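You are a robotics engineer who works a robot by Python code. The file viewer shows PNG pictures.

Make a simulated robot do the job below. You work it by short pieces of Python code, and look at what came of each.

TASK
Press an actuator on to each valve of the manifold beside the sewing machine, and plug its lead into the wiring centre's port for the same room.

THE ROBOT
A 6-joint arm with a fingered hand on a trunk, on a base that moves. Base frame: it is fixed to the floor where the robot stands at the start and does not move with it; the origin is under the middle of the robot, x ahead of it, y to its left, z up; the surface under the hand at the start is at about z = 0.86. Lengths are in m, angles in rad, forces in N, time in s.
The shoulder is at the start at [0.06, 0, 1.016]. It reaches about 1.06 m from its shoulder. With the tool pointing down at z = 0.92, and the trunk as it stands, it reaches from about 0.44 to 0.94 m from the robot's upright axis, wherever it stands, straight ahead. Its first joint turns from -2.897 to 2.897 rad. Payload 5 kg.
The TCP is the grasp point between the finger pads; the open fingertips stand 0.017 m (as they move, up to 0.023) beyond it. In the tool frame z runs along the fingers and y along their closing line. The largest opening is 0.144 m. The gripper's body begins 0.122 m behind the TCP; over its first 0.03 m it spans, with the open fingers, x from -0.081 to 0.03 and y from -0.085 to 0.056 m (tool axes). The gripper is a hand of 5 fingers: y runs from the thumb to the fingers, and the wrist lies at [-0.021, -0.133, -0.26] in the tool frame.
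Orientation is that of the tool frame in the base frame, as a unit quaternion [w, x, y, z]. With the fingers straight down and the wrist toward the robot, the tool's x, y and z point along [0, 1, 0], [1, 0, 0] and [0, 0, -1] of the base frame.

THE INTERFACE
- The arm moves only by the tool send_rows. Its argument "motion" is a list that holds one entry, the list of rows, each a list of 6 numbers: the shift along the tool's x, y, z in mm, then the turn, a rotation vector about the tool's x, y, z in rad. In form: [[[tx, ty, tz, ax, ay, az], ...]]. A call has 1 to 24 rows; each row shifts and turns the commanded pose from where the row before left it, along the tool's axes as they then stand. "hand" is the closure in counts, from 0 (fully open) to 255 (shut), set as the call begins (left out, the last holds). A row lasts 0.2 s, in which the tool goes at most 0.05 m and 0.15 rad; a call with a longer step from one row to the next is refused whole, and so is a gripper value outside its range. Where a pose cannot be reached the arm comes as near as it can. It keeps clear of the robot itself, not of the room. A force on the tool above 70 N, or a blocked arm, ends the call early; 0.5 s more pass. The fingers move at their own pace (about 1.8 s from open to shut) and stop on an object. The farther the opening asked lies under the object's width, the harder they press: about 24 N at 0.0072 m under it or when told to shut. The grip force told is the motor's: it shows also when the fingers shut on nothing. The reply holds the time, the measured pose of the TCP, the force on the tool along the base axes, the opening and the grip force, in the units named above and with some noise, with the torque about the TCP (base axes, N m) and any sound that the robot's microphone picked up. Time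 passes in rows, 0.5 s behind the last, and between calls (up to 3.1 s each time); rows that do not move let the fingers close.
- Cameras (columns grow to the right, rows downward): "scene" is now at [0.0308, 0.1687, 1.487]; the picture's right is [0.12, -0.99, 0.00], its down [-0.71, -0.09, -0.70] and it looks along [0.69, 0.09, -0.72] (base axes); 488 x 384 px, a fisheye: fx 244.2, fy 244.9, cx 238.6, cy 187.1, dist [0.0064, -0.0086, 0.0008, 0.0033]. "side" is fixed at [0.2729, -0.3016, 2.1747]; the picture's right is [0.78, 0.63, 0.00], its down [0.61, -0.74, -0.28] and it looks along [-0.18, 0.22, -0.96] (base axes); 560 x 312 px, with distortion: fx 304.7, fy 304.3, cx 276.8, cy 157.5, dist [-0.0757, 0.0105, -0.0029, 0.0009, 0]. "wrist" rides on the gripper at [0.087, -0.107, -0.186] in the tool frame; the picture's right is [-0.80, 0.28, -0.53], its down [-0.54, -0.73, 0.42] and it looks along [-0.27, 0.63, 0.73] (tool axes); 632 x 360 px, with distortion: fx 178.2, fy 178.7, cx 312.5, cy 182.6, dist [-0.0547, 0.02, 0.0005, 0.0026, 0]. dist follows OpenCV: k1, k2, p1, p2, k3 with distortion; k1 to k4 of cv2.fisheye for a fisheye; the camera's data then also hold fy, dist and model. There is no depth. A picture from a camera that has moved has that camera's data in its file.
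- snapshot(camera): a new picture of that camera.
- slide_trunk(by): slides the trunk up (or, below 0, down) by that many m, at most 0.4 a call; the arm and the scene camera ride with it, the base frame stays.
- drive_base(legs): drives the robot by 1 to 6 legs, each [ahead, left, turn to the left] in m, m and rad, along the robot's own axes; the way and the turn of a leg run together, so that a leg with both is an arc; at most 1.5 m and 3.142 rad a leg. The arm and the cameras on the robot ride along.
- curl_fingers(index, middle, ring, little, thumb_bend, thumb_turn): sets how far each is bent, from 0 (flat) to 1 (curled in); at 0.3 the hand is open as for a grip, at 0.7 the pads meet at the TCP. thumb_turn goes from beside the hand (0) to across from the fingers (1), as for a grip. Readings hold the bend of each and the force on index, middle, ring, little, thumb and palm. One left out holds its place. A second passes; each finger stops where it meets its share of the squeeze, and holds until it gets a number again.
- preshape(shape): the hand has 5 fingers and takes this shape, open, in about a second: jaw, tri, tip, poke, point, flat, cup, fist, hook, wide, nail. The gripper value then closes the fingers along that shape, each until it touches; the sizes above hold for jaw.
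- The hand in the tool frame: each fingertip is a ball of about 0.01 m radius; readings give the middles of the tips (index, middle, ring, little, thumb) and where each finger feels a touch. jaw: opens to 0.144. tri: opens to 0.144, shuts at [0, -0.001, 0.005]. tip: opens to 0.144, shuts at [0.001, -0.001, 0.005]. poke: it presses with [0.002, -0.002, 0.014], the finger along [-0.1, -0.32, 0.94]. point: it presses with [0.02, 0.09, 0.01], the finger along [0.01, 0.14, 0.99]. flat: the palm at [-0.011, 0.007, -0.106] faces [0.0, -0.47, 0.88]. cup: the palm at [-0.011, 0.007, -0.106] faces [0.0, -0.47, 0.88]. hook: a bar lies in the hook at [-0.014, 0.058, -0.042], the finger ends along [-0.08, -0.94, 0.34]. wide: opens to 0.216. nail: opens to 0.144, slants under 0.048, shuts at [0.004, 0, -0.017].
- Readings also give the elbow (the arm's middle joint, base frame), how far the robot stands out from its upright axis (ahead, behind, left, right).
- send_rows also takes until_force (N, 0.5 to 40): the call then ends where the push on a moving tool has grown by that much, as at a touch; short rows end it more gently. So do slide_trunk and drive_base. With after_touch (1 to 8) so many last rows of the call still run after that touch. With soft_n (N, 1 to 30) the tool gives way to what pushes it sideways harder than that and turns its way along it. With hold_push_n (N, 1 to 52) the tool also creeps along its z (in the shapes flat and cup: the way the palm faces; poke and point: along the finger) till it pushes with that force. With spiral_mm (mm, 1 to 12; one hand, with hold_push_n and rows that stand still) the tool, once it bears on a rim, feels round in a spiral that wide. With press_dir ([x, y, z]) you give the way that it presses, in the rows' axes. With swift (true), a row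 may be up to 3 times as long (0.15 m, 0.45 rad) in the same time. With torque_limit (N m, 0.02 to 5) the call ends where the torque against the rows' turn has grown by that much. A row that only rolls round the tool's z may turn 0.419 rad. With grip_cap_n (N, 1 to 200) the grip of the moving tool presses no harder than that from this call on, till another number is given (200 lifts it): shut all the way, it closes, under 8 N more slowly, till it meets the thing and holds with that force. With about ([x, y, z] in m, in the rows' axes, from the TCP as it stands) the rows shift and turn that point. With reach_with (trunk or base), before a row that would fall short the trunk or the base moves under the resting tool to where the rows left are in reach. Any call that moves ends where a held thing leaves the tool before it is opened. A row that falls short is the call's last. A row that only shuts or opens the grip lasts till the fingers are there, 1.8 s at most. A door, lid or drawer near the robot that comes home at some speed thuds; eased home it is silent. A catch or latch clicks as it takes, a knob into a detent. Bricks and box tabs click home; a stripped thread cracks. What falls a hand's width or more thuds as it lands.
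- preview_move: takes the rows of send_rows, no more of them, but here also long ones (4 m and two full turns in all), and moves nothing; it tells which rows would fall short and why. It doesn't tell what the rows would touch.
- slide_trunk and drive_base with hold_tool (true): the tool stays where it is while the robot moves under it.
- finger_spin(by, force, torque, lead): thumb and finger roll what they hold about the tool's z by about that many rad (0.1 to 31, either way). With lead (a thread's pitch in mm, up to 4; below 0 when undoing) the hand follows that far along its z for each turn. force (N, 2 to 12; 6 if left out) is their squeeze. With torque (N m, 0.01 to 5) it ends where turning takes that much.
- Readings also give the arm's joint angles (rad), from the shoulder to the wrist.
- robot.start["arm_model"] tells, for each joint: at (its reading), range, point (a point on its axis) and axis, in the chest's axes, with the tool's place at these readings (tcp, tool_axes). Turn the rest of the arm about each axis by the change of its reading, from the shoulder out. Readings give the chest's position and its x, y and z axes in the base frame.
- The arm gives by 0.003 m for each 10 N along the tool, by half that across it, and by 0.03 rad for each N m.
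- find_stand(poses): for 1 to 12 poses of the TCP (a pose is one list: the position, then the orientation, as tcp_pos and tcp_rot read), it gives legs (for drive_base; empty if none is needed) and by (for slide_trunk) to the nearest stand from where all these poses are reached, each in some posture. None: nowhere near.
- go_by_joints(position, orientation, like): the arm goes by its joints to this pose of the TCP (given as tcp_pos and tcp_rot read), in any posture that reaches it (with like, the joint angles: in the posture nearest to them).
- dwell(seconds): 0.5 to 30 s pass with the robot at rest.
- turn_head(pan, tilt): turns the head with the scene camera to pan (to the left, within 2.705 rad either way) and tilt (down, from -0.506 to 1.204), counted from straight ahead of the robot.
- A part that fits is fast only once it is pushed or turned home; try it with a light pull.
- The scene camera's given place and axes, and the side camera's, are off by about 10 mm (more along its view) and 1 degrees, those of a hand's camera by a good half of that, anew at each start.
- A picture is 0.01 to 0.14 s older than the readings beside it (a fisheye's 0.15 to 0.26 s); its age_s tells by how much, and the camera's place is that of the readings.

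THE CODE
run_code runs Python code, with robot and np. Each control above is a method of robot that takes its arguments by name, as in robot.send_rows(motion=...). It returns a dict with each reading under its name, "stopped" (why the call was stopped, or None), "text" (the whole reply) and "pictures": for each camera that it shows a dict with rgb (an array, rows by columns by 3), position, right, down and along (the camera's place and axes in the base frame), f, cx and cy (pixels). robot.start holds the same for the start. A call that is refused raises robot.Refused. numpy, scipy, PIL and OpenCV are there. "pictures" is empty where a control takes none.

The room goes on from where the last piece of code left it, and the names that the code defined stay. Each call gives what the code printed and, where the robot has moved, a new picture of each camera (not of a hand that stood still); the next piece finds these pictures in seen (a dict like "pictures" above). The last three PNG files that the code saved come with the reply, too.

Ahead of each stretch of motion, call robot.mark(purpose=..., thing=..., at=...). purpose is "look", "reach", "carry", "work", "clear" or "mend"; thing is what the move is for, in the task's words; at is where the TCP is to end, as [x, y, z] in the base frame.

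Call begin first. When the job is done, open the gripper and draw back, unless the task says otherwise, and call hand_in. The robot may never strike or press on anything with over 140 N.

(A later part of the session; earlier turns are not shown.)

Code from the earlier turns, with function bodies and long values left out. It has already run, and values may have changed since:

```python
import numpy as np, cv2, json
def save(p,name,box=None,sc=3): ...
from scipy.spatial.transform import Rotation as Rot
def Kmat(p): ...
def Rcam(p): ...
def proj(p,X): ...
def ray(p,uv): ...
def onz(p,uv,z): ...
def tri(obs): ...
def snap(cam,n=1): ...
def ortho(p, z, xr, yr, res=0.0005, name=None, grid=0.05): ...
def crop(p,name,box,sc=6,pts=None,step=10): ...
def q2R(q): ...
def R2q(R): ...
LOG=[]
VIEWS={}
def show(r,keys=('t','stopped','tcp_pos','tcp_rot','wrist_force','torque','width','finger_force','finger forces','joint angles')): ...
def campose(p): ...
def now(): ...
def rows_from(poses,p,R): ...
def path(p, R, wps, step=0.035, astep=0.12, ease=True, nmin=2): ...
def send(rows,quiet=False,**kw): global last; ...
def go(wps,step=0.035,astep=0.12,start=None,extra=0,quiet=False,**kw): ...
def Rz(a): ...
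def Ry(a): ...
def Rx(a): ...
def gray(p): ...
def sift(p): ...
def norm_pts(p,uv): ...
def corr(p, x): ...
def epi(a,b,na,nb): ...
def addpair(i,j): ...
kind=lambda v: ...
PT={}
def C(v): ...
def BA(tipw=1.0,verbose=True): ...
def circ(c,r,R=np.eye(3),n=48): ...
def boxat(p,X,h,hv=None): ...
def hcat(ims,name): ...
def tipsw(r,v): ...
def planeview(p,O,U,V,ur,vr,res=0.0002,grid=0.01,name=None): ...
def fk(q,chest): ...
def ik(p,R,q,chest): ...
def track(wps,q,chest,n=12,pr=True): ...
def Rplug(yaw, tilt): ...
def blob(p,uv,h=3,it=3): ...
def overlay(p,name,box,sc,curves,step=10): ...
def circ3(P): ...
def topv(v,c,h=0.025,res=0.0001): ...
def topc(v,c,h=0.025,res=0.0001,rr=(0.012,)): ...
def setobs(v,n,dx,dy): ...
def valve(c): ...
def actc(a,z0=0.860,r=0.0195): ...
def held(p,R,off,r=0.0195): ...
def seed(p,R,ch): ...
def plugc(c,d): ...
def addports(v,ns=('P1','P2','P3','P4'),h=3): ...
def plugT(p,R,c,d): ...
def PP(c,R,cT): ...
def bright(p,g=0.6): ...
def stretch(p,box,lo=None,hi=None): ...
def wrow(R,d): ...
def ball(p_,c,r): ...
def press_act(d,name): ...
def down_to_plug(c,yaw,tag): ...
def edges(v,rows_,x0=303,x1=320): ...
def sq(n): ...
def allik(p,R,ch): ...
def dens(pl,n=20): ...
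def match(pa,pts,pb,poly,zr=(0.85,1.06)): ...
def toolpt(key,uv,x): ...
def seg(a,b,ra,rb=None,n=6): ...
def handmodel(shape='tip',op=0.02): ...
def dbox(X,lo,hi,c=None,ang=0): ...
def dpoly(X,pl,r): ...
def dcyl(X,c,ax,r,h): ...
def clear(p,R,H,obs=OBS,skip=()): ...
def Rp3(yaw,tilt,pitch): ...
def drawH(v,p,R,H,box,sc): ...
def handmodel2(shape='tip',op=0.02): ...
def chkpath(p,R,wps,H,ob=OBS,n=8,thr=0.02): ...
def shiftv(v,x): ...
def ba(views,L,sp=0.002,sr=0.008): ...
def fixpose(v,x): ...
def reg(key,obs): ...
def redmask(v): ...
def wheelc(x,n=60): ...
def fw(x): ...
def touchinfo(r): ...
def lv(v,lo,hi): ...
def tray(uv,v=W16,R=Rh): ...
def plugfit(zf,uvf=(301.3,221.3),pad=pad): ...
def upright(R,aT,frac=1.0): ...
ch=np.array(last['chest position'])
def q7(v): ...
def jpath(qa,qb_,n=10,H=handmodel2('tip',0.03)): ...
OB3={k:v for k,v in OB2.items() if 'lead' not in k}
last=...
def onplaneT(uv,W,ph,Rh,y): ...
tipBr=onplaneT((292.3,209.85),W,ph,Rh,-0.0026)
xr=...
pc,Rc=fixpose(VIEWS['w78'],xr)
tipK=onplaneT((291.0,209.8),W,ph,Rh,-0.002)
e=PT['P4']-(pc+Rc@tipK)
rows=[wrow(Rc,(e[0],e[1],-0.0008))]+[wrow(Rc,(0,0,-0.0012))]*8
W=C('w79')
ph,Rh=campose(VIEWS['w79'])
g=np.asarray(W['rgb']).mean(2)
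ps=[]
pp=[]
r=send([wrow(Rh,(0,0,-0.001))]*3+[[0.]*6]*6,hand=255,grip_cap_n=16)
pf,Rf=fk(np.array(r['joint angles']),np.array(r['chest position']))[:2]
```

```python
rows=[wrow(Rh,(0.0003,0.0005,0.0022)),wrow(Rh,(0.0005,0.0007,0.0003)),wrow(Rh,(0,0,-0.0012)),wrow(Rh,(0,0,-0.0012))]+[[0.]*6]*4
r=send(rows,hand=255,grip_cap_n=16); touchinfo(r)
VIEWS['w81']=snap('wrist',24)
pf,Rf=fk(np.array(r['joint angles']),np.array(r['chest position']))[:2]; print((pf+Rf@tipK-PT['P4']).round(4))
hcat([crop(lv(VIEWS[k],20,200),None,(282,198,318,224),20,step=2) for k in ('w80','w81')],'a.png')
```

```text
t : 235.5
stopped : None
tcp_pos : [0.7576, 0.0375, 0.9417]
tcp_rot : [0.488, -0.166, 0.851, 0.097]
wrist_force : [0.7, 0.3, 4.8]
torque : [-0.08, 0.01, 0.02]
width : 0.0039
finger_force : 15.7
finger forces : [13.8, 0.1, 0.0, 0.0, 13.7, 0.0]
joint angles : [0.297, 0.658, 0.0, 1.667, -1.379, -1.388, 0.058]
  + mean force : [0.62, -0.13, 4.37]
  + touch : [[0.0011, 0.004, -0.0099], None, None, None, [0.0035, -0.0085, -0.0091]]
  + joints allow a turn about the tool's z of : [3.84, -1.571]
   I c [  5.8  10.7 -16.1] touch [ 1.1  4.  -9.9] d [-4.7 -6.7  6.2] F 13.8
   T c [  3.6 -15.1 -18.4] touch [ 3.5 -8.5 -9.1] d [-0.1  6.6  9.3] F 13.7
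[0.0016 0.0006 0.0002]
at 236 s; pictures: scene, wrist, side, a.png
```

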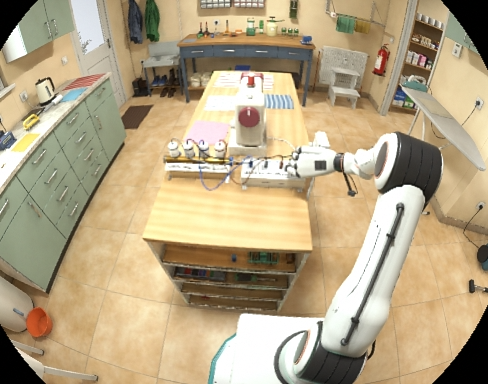

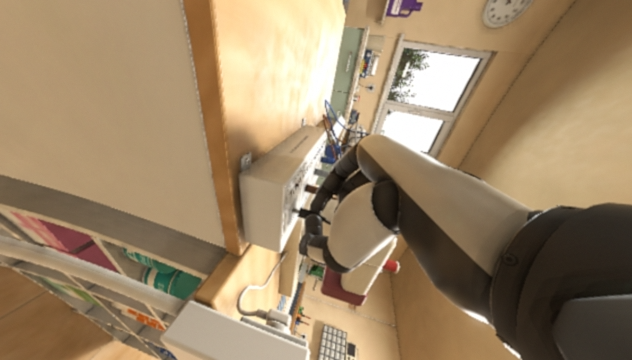

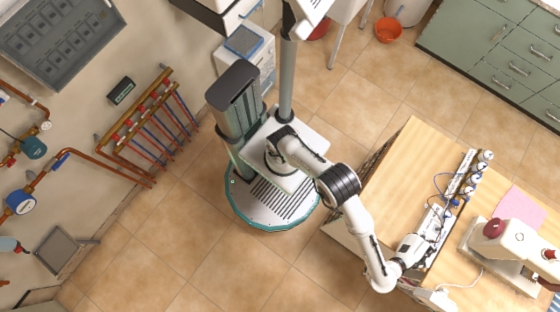

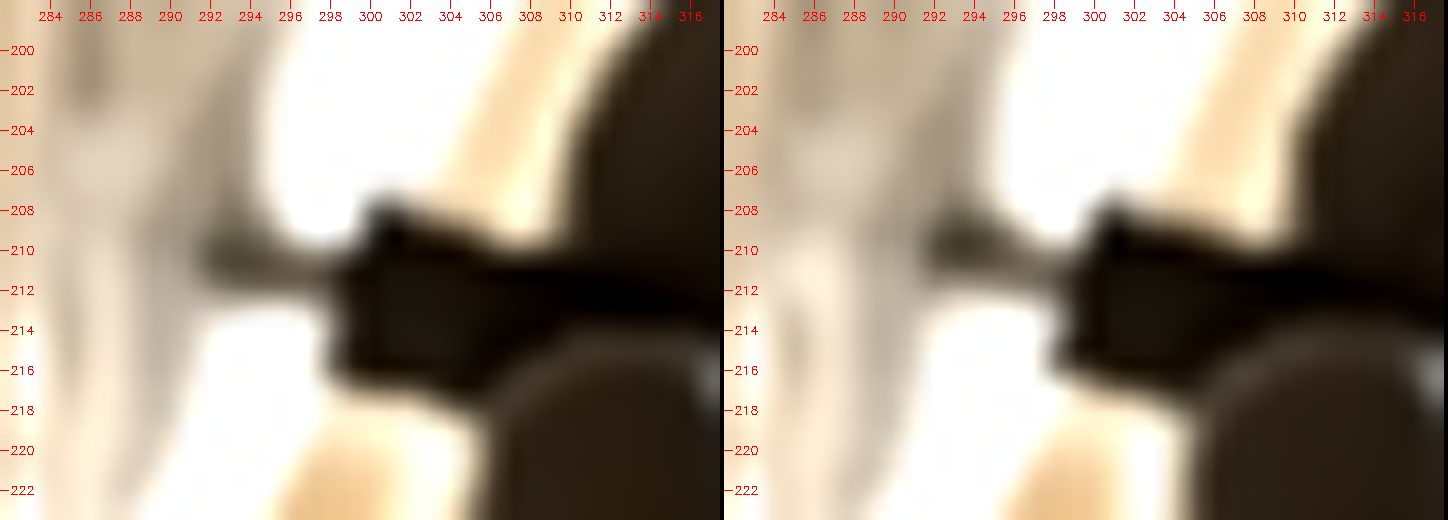

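```python
r=send([wrow(Rh,(0.0002,0.0003,0.0032)),wrow(Rh,(0.0010,0.0014,0.0012)),[0.]*6],hand=255,grip_cap_n=16); touchinfo(r)
VIEWS['w82']=snap('wrist',32)
pf,Rf=fk(np.array(r['joint angles']),np.array(r['chest position']))[:2]; print((pf+Rf@tipK-PT['P4']).round(4))
print(np.asarray(VIEWS['w82']['rgb']).mean(2)[205:216,286:301].round().astype(int))
hcat([crop(lv(VIEWS[k],20,200),None,(282,198,328,226),17,step=2) for k in ('w78','w82')],'a.png')
```

```text
t : 236.5
stopped : None
tcp_pos : [0.7577, 0.0391, 0.9434]
tcp_rot : [0.488, -0.165, 0.852, 0.098]
wrist_force : [-0.4, -0.2, -0.5]
torque : [-0.02, -0.05, -0.05]
width : 0.0041
finger_force : 6.6
finger forces : [7.4, 0.0, 0.0, 0.0, 6.1, 0.1]
joint angles : [0.293, 0.654, 0.0, 1.665, -1.379, -1.388, 0.065]
  + touch : [[0.0029, 0.005, -0.0103], None, None, None, [0.002, -0.0071, -0.0086]]
  + joints allow a turn about the tool's z of : [3.84, -1.571]
   I c [  5.8  10.7 -16.1] touch [  2.9   5.  -10.3] d [-2.9 -5.7  5.8] F 7.4
   T c [  4.8 -15.5 -17.8] touch [ 2.  -7.1 -8.6] d [-2.8  8.4  9.2] F 6.1
[0.0027 0.003  0.0033]
[[171 160 147 141 140 138 142 173 223 245 246 246 248 241 227]
 [167 154 146 144 139 135 142 168 215 241 245 247 247 230 204]
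 [158 147 145 142 133 125 133 150 190 225 242 246 238 202 149]
 [152 142 142 134 121 115 117 125 150 185 209 219 209 158  86]
 [154 144 141 124 108 112 105 110 116 127 141 156 154 108  49]
 [158 149 144 123 112 128 116 111 105 102 104 110 102  66  36]
 [160 152 148 133 131 151 150 144 131 115 102  93  75  45  33]
 [159 152 152 151 158 177 192 203 196 167 132  94  59  36  34]
 [157 152 154 161 177 200 225 241 240 220 188 129  62  33  36]
 [155 151 155 166 190 221 243 250 250 247 225 157  71  31  36]
 [153 152 158 173 203 237 248 250 251 249 225 153  70  35  36]]
at 237 s; pictures: scene, wrist, side, a.png
```

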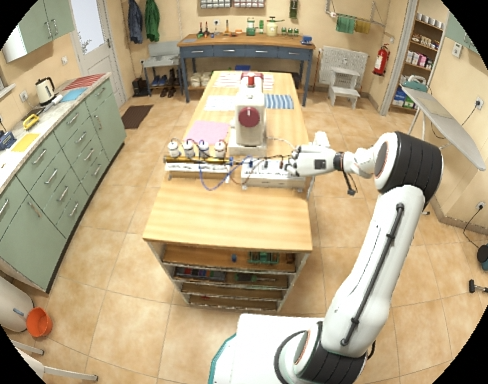

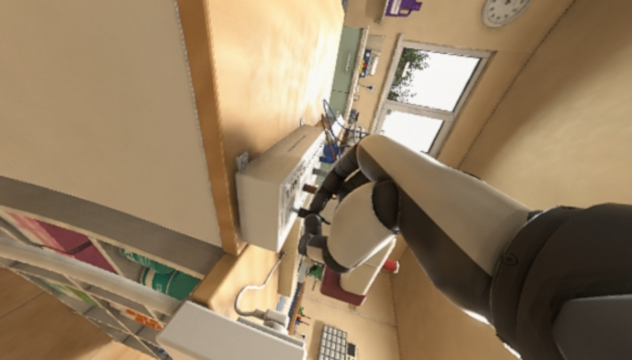

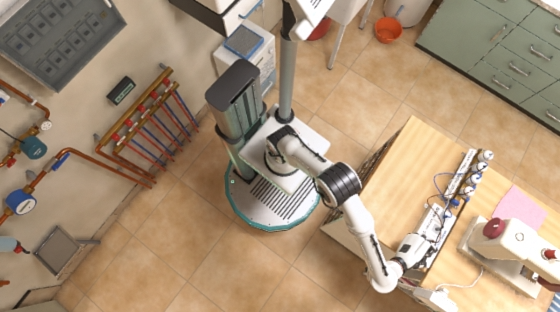

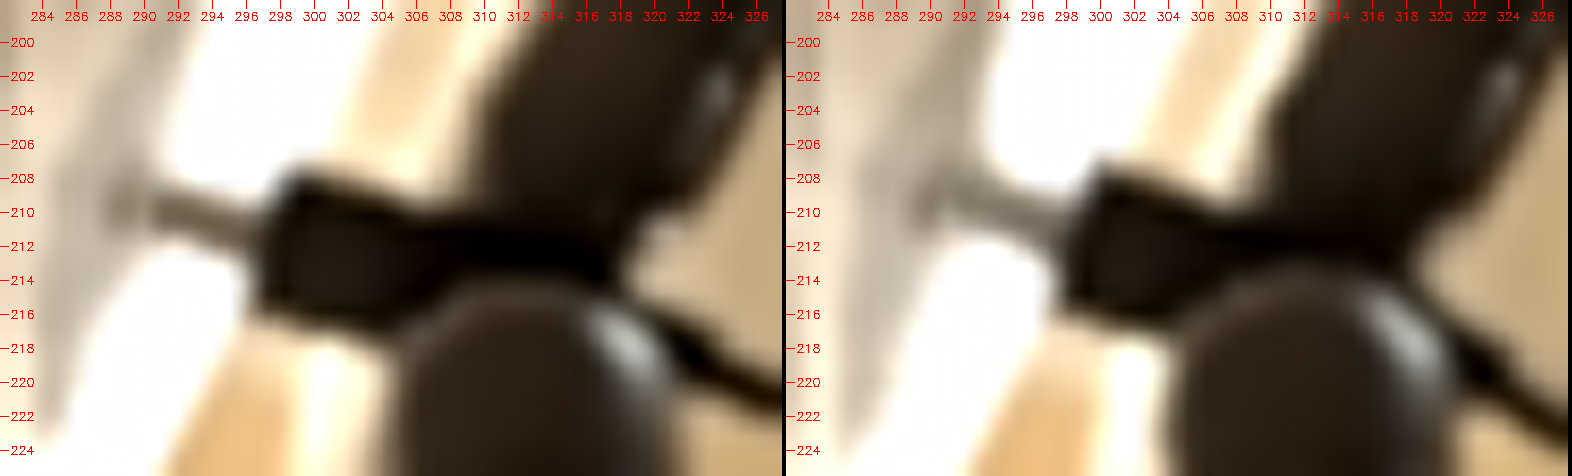

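```python
rows=[wrow(Rh,(0.0013,0.0,-0.0003))]+[wrow(Rh,(0,0,-0.001))]*7
r=send(rows,until_force=3.5,hand=255,grip_cap_n=16); touchinfo(r)
VIEWS['w83']=snap('wrist',24)
pf,Rf=fk(np.array(r['joint angles']),np.array(r['chest position']))[:2]; print((pf+Rf@tipK-PT['P4']).round(4))
hcat([crop(lv(VIEWS[k],20,200),None,(282,198,328,226),17,step=2) for k in ('w82','w83')],'a.png')
```

```text
t : 238.7
stopped : stopped in row 8: the force on the tool changed by as much as was asked; the commanded pose now lies on the row's line, as far along as the tool got
tcp_pos : [0.7594, 0.0389, 0.9397]
tcp_rot : [0.488, -0.165, 0.852, 0.098]
wrist_force : [-1.2, -0.2, -0.7]
torque : [-0.04, -0.02, -0.01]
width : 0.0035
finger_force : 14.1
finger forces : [13.5, 0.0, 0.0, 0.0, 11.9, 0.0]
joint angles : [0.291, 0.665, 0.0, 1.658, -1.377, -1.386, 0.059]
  + touch : [[0.0023, 0.0047, -0.0107], None, None, None, [0.0011, -0.007, -0.0068]]
  + joints allow a turn about the tool's z of : [3.84, -1.571]
  + stopped in row 8 : the force on the tool changed by as much as was asked; the commanded pose now lies on the row's line, as far along as the tool got
   I c [  5.8  10.7 -16.1] touch [  2.3   4.7 -10.7] d [-3.5 -6.   5.4] F 13.5
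   T c [  3.7 -15.4 -17.4] touch [ 1.1 -7.  -6.8] d [-2.6  8.4 10.6] F 11.9
[ 0.0047  0.0037 -0.0006]
at 239 s; pictures: scene, wrist, side, a.png
```

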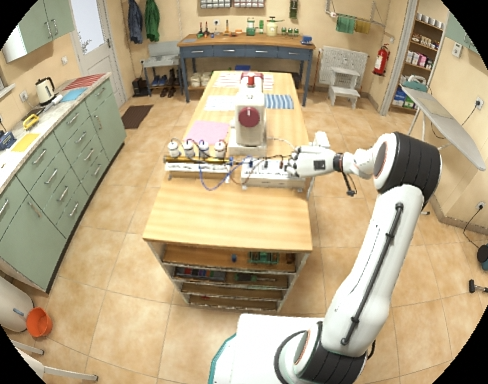

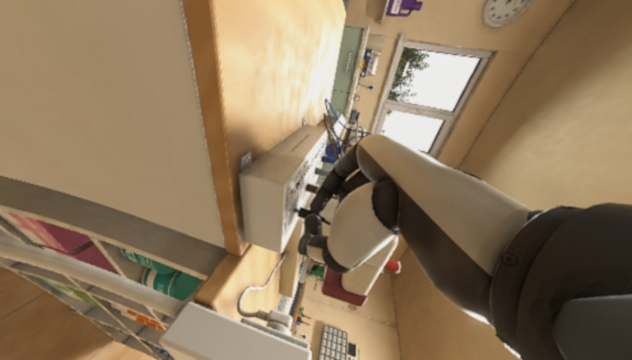

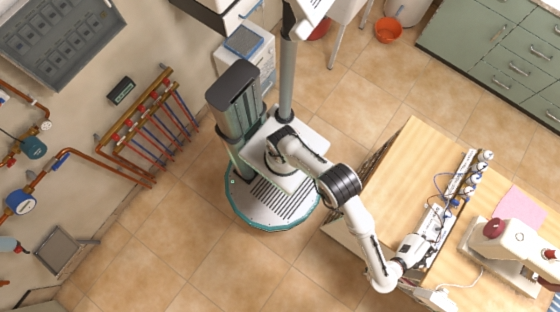

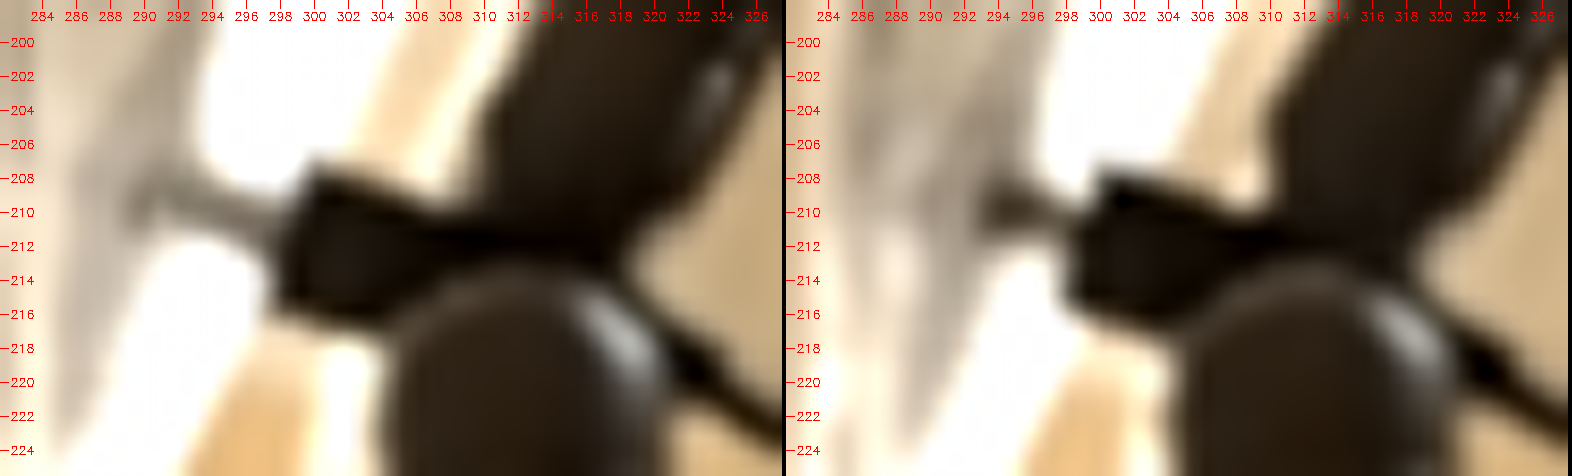

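```python
rows=[wrow(Rh,(-0.0006,-0.0002,-0.001))]+[wrow(Rh,(0,0,-0.0011))]*11
r=send(rows,until_force=13,hand=255,grip_cap_n=16); touchinfo(r)
VIEWS['w84']=snap('wrist',16)
hcat([crop(lv(VIEWS[k],20,200),None,(282,198,328,226),17,step=2) for k in ('w83','w84')],'a.png')
```

```text
t : 241.6
stopped : None
tcp_pos : [0.7604, 0.0395, 0.9325]
tcp_rot : [0.489, -0.165, 0.851, 0.098]
wrist_force : [-1.4, 1.6, 12.2]
torque : [-0.04, 0.11, -0.03]
width : 0.0038
finger_force : 16.1
finger forces : [19.0, 0.0, 0.0, 0.0, 15.0, 0.0]
joint angles : [0.291, 0.679, 0.0, 1.658, -1.372, -1.381, 0.04]
  + touch : [[0.0005, 0.004, -0.0096], None, None, None, [0.0, -0.0071, -0.0079]]
  + joints allow a turn about the tool's z of : [3.84, -1.571]
   I c [  5.8  10.7 -16.1] touch [ 0.5  4.  -9.6] d [-5.3 -6.7  6.5] F 19.0
   T c [  2.2 -14.7 -18. ] touch [ 0.  -7.1 -7.9] d [-2.2  7.6 10.1] F 15.0
at 242 s; pictures: scene, wrist, side, a.png
```

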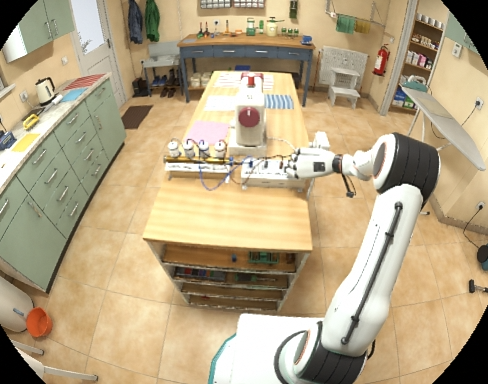

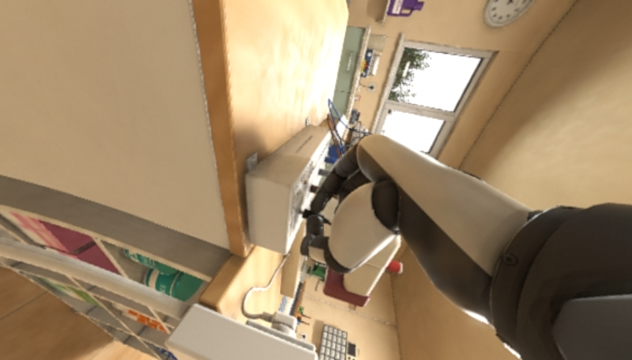

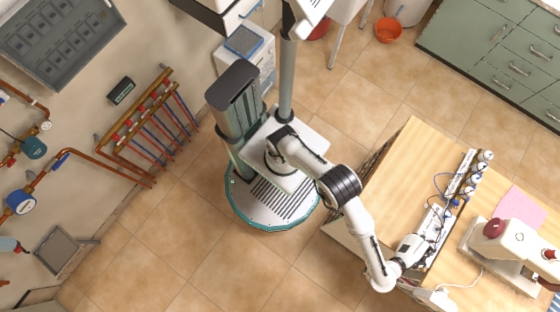

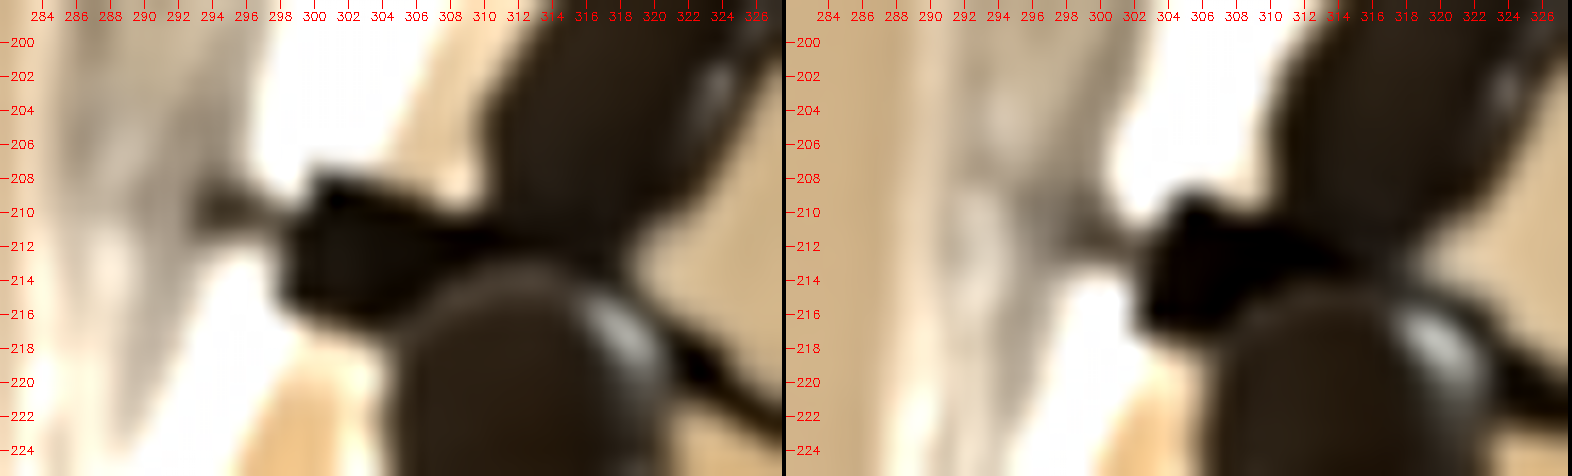

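```python
for r_ in LOG:
    if (203<r_['t']<211 or r_['t']>230 or 72<r_['t']<81) and r_.get('touch'):
        P_=PT['P1'] if r_['t']<100 else (PT['P3'] if r_['t']<220 else PT['P4'])
        pf,Rf=fk(np.array(r_['joint angles']),np.array(r_['chest position']))[:2]; m=(np.array(r_['touch'][0])+np.array(r_['touch'][4]))/2
        f_=np.array(r_['fingertips']); c_=(f_[0]+f_[4])/2
        print(r_['t'],'mid',(m*1000).round(1),'FK',((pf+Rf@m-P_)*1000).round(1),'tcp',((np.array(r_['tcp_pos'])+q2R(r_['tcp_rot'])@m-P_)*1000).round(1),'tips FK',((pf+Rf@c_-P_)*1000).round(1),r_.get('mean force',r_['wrist_force']),r_.get('heard'))
VIEWS['w84']=snap('wrist',32); W=C('w84'); ph,Rh=campose(VIEWS['w84'])
vert=np.array([PT['P4'],PT['P4']+[0,0,0.06]]); off=onz(W,proj(W,PT['P4'])[0],0.9158)
a=overlay(lv(W,10,160),None,(288,200,334,228),20,[vert],step=2)
W1=C('w71'); b=overlay(lv(W1,10,160),None,(288,200,334,228),20,[np.array([PT['P3'],PT['P3']+[0,0,0.06]])],step=2); hcat([a,b],'a.png')
VIEWS['sc84']=snap('scene',16); VIEWS['sd84']=snap('side',16)
hcat([crop(VIEWS['sc84'],None,(160,125,310,200),7,step=10),crop(VIEWS['sd84'],None,(410,205,460,265),10,step=10)],'b.png')
```

```text
72.8 mid [  3.7  -1.2 -12.6] FK [-1.4 -2.  28.2] tcp [-0.8 -0.3 26.4] tips FK [-5.  -3.3 29.4] [-0.6, 0.5, -0.5] None
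74.8 mid [  3.6  -0.9 -10.6] FK [-0.2 -0.3 19.6] tcp [ 1.9  1.4 18.9] tips FK [-5.2 -2.3 22.5] [0.0, 1.4, 1.8] None
76.8 mid [  3.8  -0.9 -10.1] FK [-0.6 -0.1 15.5] tcp [ 1.4  1.4 14.8] tips FK [-5.5 -2.3 19.1] [0.3, 2.4, 0.6] None
78.6 mid [  4.9  -1.  -10.1] FK [-0.9 -0.6  5.2] tcp [-1.1  1.1  6.5] tips FK [-6.3 -2.3  9.6] [0.8, 1.8, 15.9] snap
80.1 mid [  4.9  -1.7 -10.6] FK [-0.9 -1.3  9.9] tcp [0.5 1.  9. ] tips FK [-6.3 -2.2 12.6] [-1.33, 0.68, -2.83] None
203.7 mid [  4.   -1.5 -12.8] FK [-2.2 -0.2 33.7] tcp [-1.5  0.1 30.4] tips FK [-4.6 -2.6 34.8] [0.2, 0.0, 0.3] None
205.5 mid [  3.8  -1.3 -12.4] FK [-0.2  0.7 29.2] tcp [ 0.5  2.3 27.1] tips FK [-3.6 -1.8 30.7] [0.4, -0.7, -0.3] None
207.0 mid [  3.4  -1.6 -11.5] FK [ 0.3 -0.5 25.8] tcp [ 1.   0.9 24.7] tips FK [-4.4 -2.6 27.6] [-0.5, -0.4, 4.61] None
209.2 mid [  3.7  -1.3 -10.2] FK [ 1.1  0.3 18.4] tcp [ 1.2  2.5 17.3] tips FK [-4.4 -2.6 21.4] [-0.3, -0.4, 10.4] snap
210.5 mid [  5.2  -2.3 -10.6] FK [ 1.1 -1.3 21.3] tcp [-0.2 -0.6 18.6] tips FK [-2.5 -3.5 23.8] [0.12, -0.66, -5.2] None
230.2 mid [  2.8  -1.8 -11.9] FK [-2.9 -0.  35.2] tcp [-2.2 -0.3 34.2] tips FK [-7.6 -2.6 36.2] [-0.3, 0.5, -0.3] None
231.9 mid [  3.2  -1.8 -10.8] FK [-1.1 -0.7 32.4] tcp [ 0.7 -0.4 30. ] tips FK [-5.7 -3.2 35.1] [-0.2, -0.1, 1.1] None
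233.8 mid [  2.2  -2.4 -10.1] FK [ 0.4 -1.2 32.2] tcp [ 0.1 -1.  29.2] tips FK [-5.3 -3.1 33.9] [0.91, 0.9, 6.9] None
235.5 mid [ 2.3 -2.3 -9.5] FK [ 0.8 -0.2 30.4] tcp [ 1.7  0.8 28.7] tips FK [-6.5 -3.1 32.2] [0.62, -0.13, 4.37] None
236.5 mid [ 2.4 -1.  -9.4] FK [ 1.4  3.3 33.3] tcp [ 1.4  3.5 30.3] tips FK [-5.4 -0.9 34.6] [-0.4, -0.2, -0.5] None
238.7 mid [ 1.7 -1.2 -8.7] FK [ 4.4  4.3 29.7] tcp [ 4.   3.6 26.9] tips FK [-3. -0. 31.] [-1.2, -0.2, -0.7] None
241.6 mid [ 0.2 -1.6 -8.8] FK [ 4.2  3.7 22.7] tcp [ 5.8  4.1 20.9] tips FK [-4.  -0.1 23.6] [-1.4, 1.6, 12.2] None
at 242 s; pictures: a.png, b.png
```

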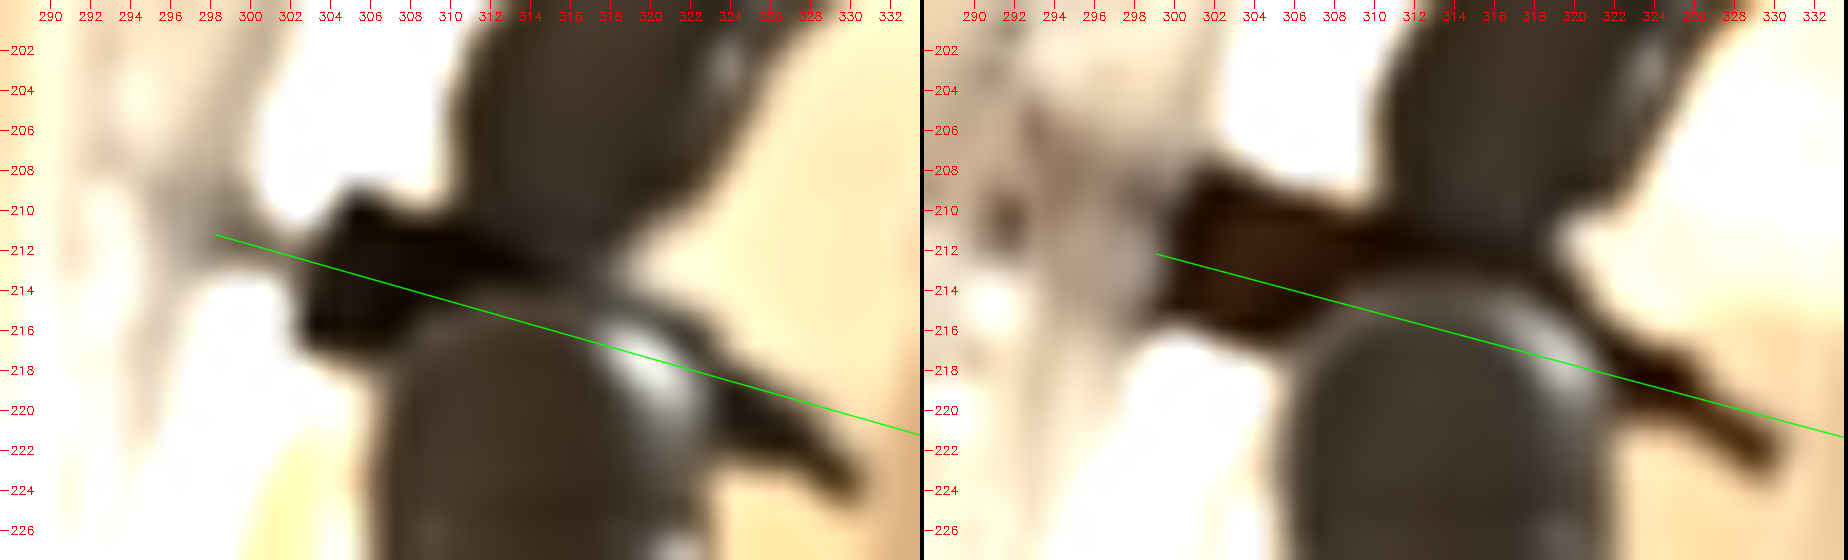

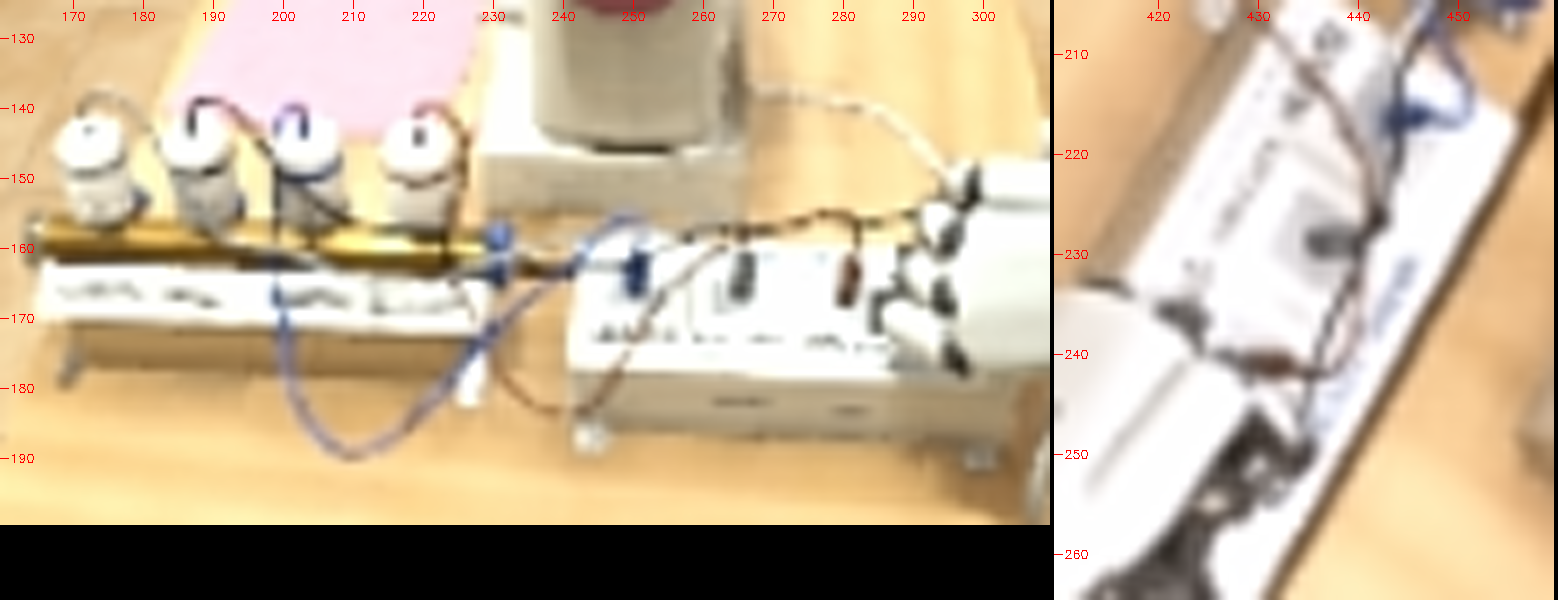

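```python
pf,Rf=fk(np.array(last['joint angles']),np.array(last['chest position']))[:2]
tA=Rf.T@(PT['P4']+[0.001,0.0003,0.0005]-pf); tB=Rh.T@(PT['P4']+[0,0,-0.002]-ph); print(tA,tB)
tN=(tA+tB)/2
lean=np.array([3.2,3.3,0])/24.0; ang=np.arctan(np.linalg.norm(lean)); axr=np.cross(lean/np.linalg.norm(lean),[0,0,1.]); print(np.degrees(ang),axr)
Rn=Rot.from_rotvec(axr*ang).as_matrix()@Rh; print('plug dir after',Rot.from_rotvec(axr*ang).as_matrix()@(lean+[0,0,1]))
piv=ph+Rh@tN; n=6; poses=[]
for i in range(1,n+1):
    Ri=Rot.from_rotvec(axr*ang*i/n).as_matrix()@Rh; c=piv+np.array([-0.0005,0.0006,0.003])*min(1,i/2); poses.append((c-Ri@tN,Ri))
rows=rows_from(poses,ph,Rh)
print({k:(round(v[0]*1000),v[1]) for k,v in clear(poses[-1][0]-[0,0,0.011],Rn,handmodel2('nail',0.006),OB3).items() if v[0]<0.04})
track([poses[-1]],np.array(last['joint angles']),ch)
r=send(rows+[[0.]*6]*3,hand=255,grip_cap_n=16); touchinfo(r)
VIEWS['w85']=snap('wrist',24)
pf,Rf=fk(np.array(r['joint angles']),np.array(r['chest position']))[:2]
if r.get('touch') and r['touch'][0] and r['touch'][4]: print(((pf+Rf@(np.array(r['touch'][0])+np.array(r['touch'][4]))/2-PT['P4'])*1000).round(1))
hcat([overlay(lv(C(k),10,160),None,(288,200,334,228),19,[vert],step=2) for k in ('w84','w85')],'a.png')
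```

```text
[ 0.0216 -0.0036 -0.0013] [ 0.0226 -0.0037 -0.0021]
10.842592873030247 [ 0.7179 -0.6961  0.    ]
plug dir after [0.     0.     1.0182]
{'wc': (2, 'ttip'), 'table': (21, 'cam'), 'brplug': (27, 'index')}
[0.7559 0.0373 0.9373] [ 0.33  0.73  1.71 -1.15 -1.55 -0.11] sv 0.119 min 0.111 err 0.0000 
t : 243.4
stopped : None
tcp_pos : [0.7558, 0.0368, 0.9339]
tcp_rot : [0.555, -0.137, 0.808, 0.144]
wrist_force : [0.3, 0.4, 2.9]
torque : [-0.05, 0.04, -0.01]
width : 0.0038
finger_force : 15.7
finger forces : [17.7, 0.0, 0.0, 0.0, 15.4, 0.1]
joint angles : [0.335, 0.742, 0.0, 1.698, -1.15, -1.55, -0.112]
  + mean force : [0.63, -0.82, 3.36]
  + touch : [[0.0007, 0.0035, -0.0097], None, None, None, [0.0016, -0.0075, -0.0074]]
  + joints allow a turn about the tool's z of : [4.014, -1.92]
   I c [  5.8  10.7 -16.1] touch [ 0.7  3.5 -9.7] d [-5.1 -7.2  6.4] F 17.7
   T c [  3.6 -15.4 -17.9] touch [ 1.6 -7.5 -7.4] d [-2.   7.9 10.5] F 15.4
[ 1.8  0.2 21.1]
at 243 s; pictures: scene, wrist, side, a.png
```

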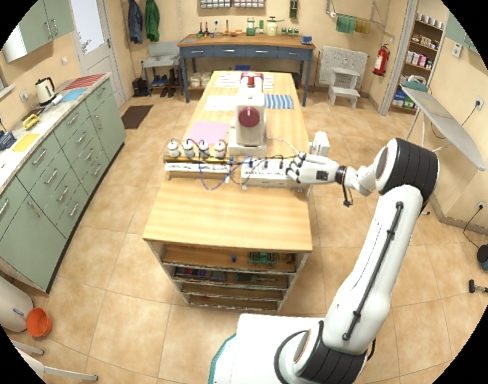

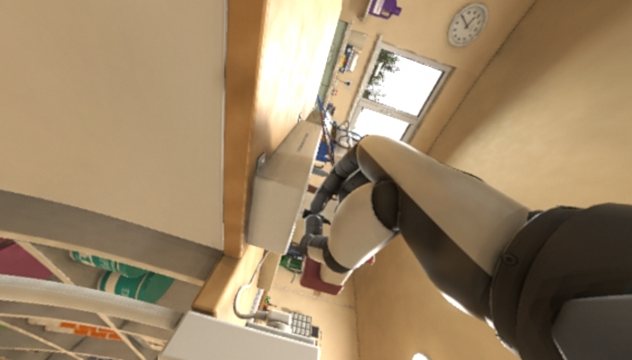

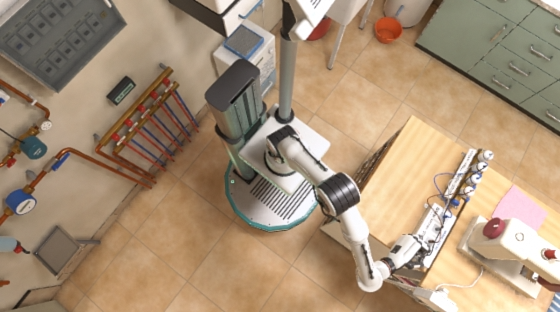

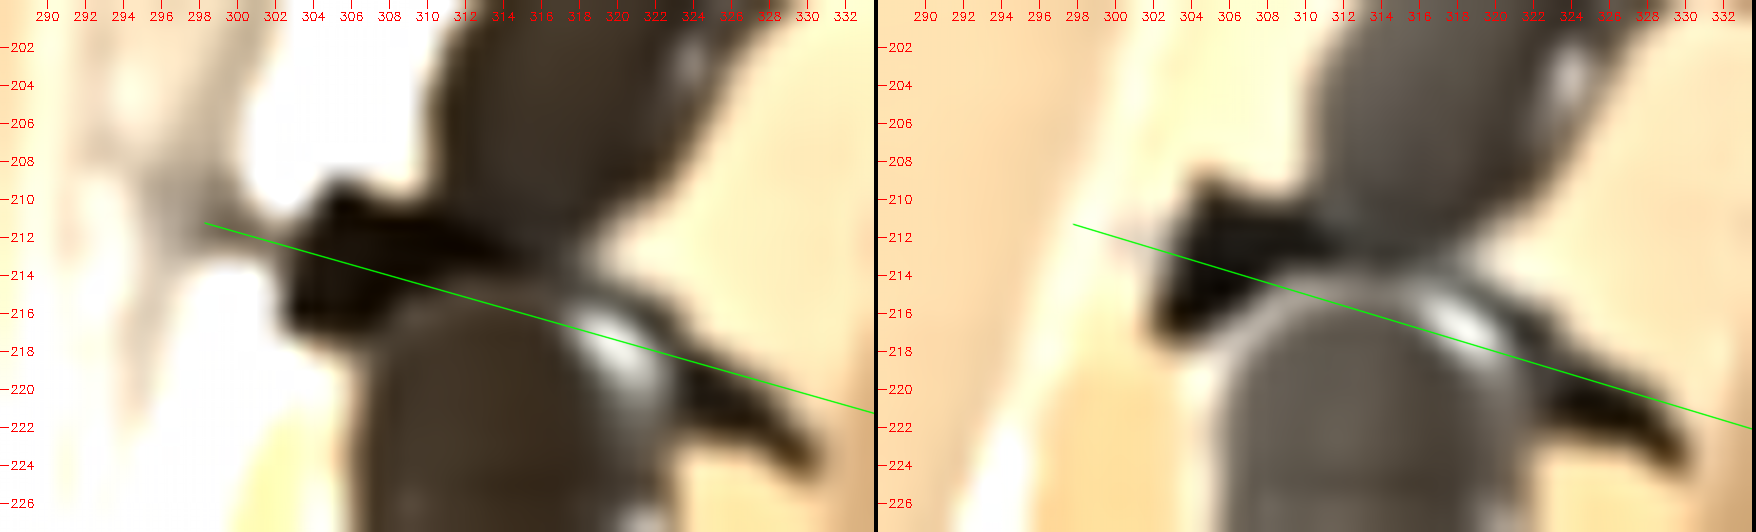

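```python
ph,Rh=campose(VIEWS['w85'])
rows=[wrow(Rh,(0.0,-0.0002,-0.001))]+[wrow(Rh,(0,0,-0.001))]*10
r=send(rows,until_force=12,hand=255,grip_cap_n=18); touchinfo(r)
VIEWS['w86']=snap('wrist',16)
pf,Rf=fk(np.array(r['joint angles']),np.array(r['chest position']))[:2]
if r.get('touch') and r['touch'][0] and r['touch'][4]: print(((pf+Rf@(np.array(r['touch'][0])+np.array(r['touch'][4]))/2-PT['P4'])*1000).round(1))
hcat([overlay(lv(C(k),10,200),None,(288,200,334,228),19,[vert],step=2) for k in ('w85','w86')],'a.png')
```

```text
t : 245.8
stopped : None
tcp_pos : [0.7573, 0.0365, 0.9281]
tcp_rot : [0.555, -0.137, 0.807, 0.145]
wrist_force : [-1.5, 0.9, 13.1]
torque : [-0.03, 0.08, 0.01]
width : 0.0039
finger_force : 17.7
finger forces : [20.6, 0.0, 0.1, 0.0, 16.1, 0.0]
joint angles : [0.335, 0.757, 0.0, 1.693, -1.147, -1.552, -0.124]
  + touch : [[0.0008, 0.0046, -0.0108], None, None, None, [0.0022, -0.0076, -0.0081]]
  + joints allow a turn about the tool's z of : [4.014, -1.92]
  + heard : snap
   I c [  5.3  11.1 -15.1] touch [  0.8   4.6 -10.8] d [-4.5 -6.5  4.3] F 20.6
   T c [  3.6 -15.4 -17.9] touch [ 2.2 -7.6 -8.1] d [-1.4  7.8  9.8] F 16.1
[ 0.6 -0.2 15.6]
at 246 s; pictures: scene, wrist, side, a.png
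```

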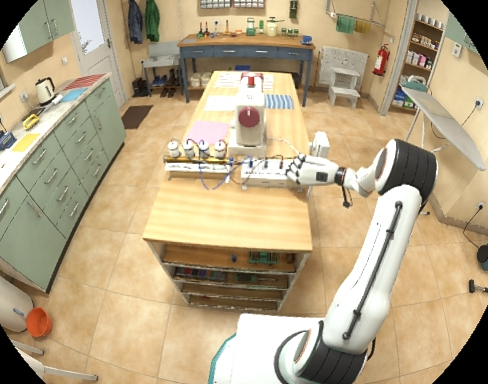

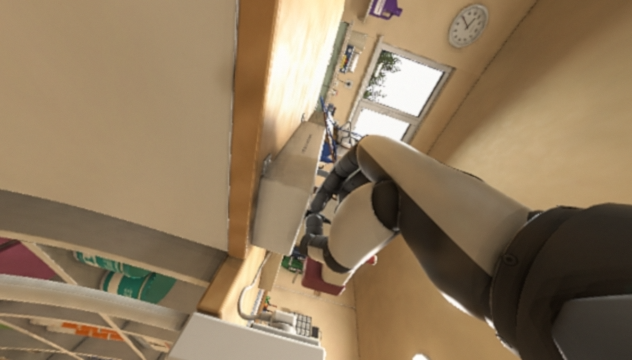

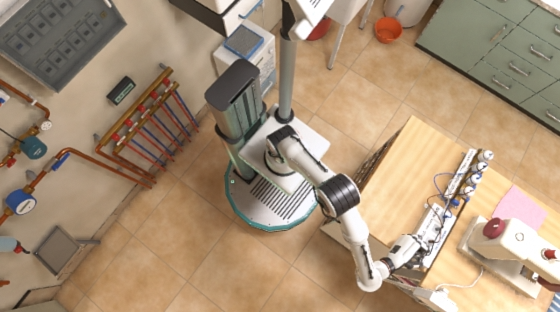

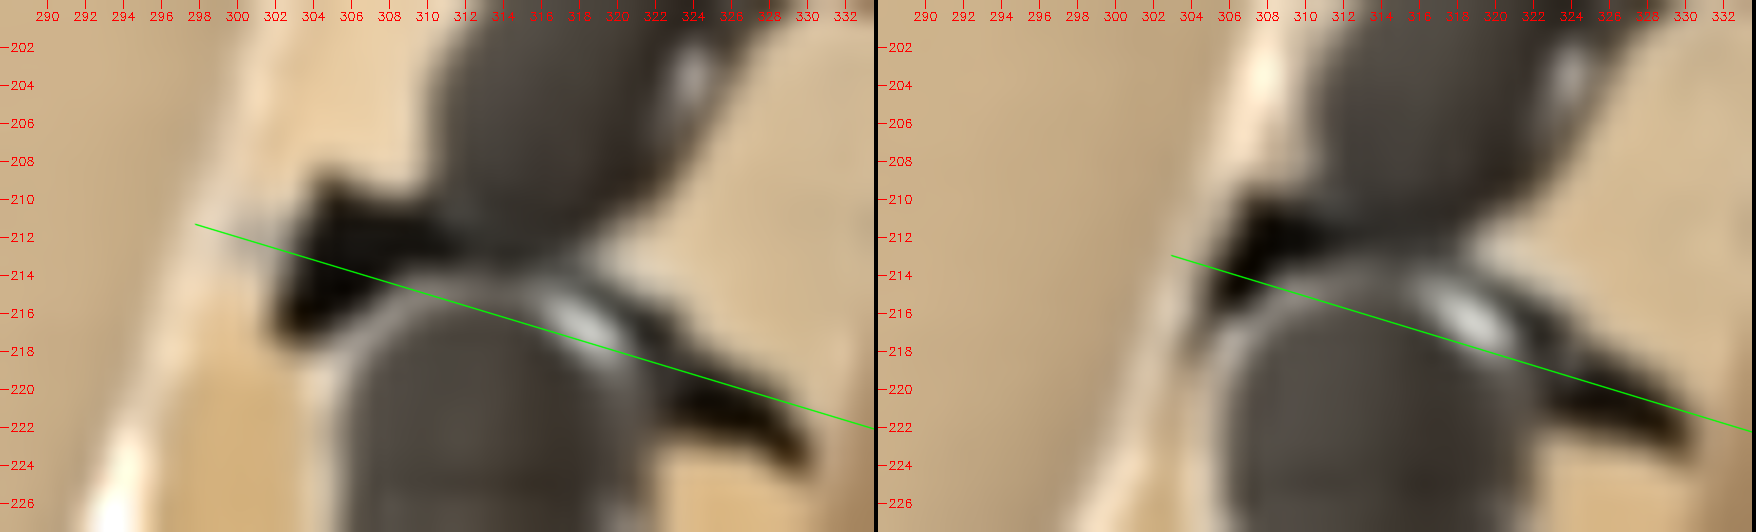

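```python
r=send([wrow(Rh,(0,0,0.0031))]*3+[[0.]*6]*3); touchinfo(r)
VIEWS['w87']=snap('wrist',8); ph,Rh=campose(VIEWS['w87'])
zt_=Rh[:,2]; back=-np.array([zt_[0],zt_[1],0])/np.hypot(zt_[0],zt_[1])
st=(ph+[0,0,0.002],Rh)
wps=[(ph+0.024*back+[0,0,0.012],Rh),(ph+0.085*back+[0,0,0.05],Rplug(112,58)),(np.array([0.60,0.0,1.03]),Rplug(112,48))]
OB3['kplug']=lambda X_:dcyl(X_,(0.748,0.0311,0.935),(0,0,1),0.007,0.02)
chkpath(ph,Rh,wps,handmodel2('nail',0.028),OB3,thr=0.03); track(wps,np.array(last['joint angles']),ch);
```

```text
t : 247.1
stopped : None
tcp_pos : [0.7566, 0.0379, 0.9288]
tcp_rot : [0.555, -0.138, 0.808, 0.145]
wrist_force : [0.6, -0.2, -6.6]
torque : [-0.04, -0.09, -0.01]
width : 0.0037
finger_force : 18.4
finger forces : [19.7, 0.0, 0.0, 0.1, 17.1, 0.0]
joint angles : [0.337, 0.75, 0.0, 1.696, -1.148, -1.552, -0.117]
  + mean force : [-0.06, -0.31, -5.4]
  + touch : [[0.0014, 0.004, -0.0094], None, None, None, [0.0016, -0.0078, -0.0075]]
  + joints allow a turn about the tool's z of : [4.014, -1.92]
   I c [  5.3  11.1 -15.1] touch [ 1.4  4.  -9.4] d [-3.9 -7.1  5.7] F 19.7
   T c [  3.5 -14.7 -18.4] touch [ 1.6 -7.8 -7.5] d [-1.9  6.9 10.9] F 17.1
[0.734 0.027 0.942] {'wc': (6, 'ttip', np.float64(0.12)), 'table': (25, 'cam', np.float64(0.12)), 'brplug': (25, 'itip', np.float64(0.12)), 'kplug': (7, 'ttip', np.float64(0.12))}
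[0.678 0.002 0.98 ] {'wc': (22, 'ttip', np.float64(0.12)), 'kplug': (29, 'ttip', np.float64(0.12))}
[0.6  0.   1.03] {}
[0.7338 0.0272 0.9417] [ 0.37  0.69  1.77 -1.16 -1.58 -0.12] sv 0.122 min 0.119 err 0.0000 
[0.6782 0.0021 0.9797] [ 0.4   0.44  1.89 -1.44 -1.46  0.08] sv 0.120 min 0.120 err 0.0000 
[0.6  0.   1.03] [ 0.42  0.19  2.   -1.62 -1.52  0.38] sv 0.124 min 0.120 err 0.0000
at 247 s; pictures: scene, wrist, side
```

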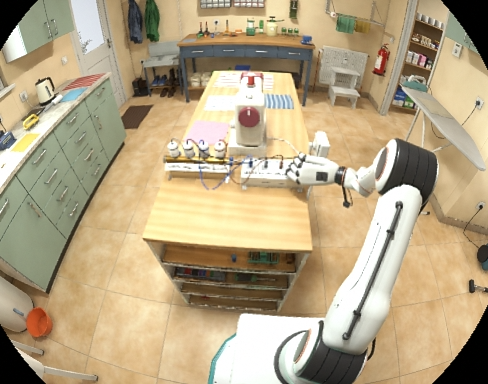

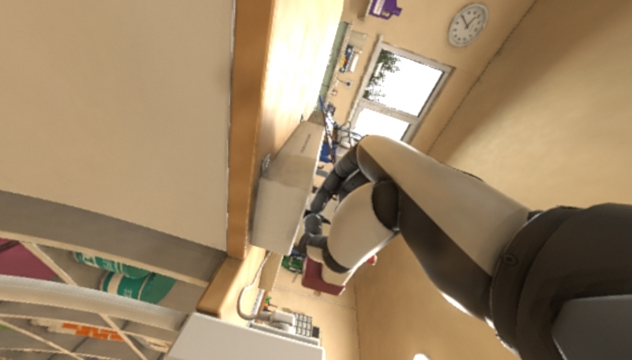

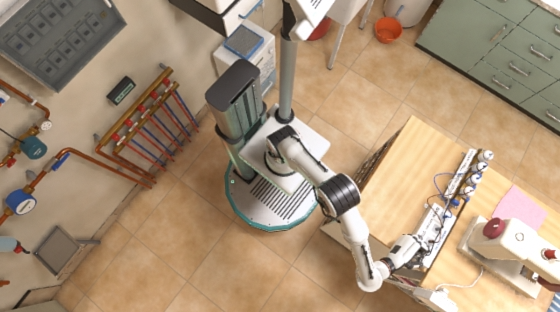

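```python
robot.mark(purpose='clear',thing='black HALL plug',at=[0.6,0.0,1.03])
rows=[[0.]*6]*2+path(st[0],st[1],wps[:2],step=0.018,astep=0.1,ease=False)
r=send(rows,hand=206,grip_cap_n=200,quiet=True); print(r['stopped'],r['tcp_pos'],r['wrist_force'],r.get('heard'))
if not r['stopped']:
    r=go(wps[2:],step=0.016,astep=0.1,start=wps[1],hand=0)
for k,cam in (('w88','wrist'),('sd88','side'),('sc88','scene')): VIEWS[k]=snap(cam,16)
crop(bright(VIEWS['w88'],0.9),'a.png',(215,120,400,320),5,step=0)
crop(VIEWS['sc88'],'b.png',(155,100,335,215),8,step=0)
crop(VIEWS['sd88'],'c.png',(395,135,560,312),6,step=0);
```

```text
None [0.6782, 0.0018, 0.9794] [-0.5, -1.6, 0.5] None
t : 253.3
stopped : None
tcp_pos : [0.6011, -0.0023, 1.0291]
tcp_rot : [0.4, -0.173, 0.897, 0.077]
wrist_force : [-0.4, 0.4, -0.5]
torque : [-0.01, -0.02, 0.0]
width : 0.1321
finger_force : 0.0
finger forces : [0.0, 0.1, 0.0, 0.0, 0.0, 0.0]
joint angles : [0.426, 0.197, 0.0, 1.995, -1.616, -1.515, 0.382]
  + joints allow a turn about the tool's z of : [1.571, -1.571]
at 265 s; pictures: scene, wrist, side, a.png, b.png, c.png
```

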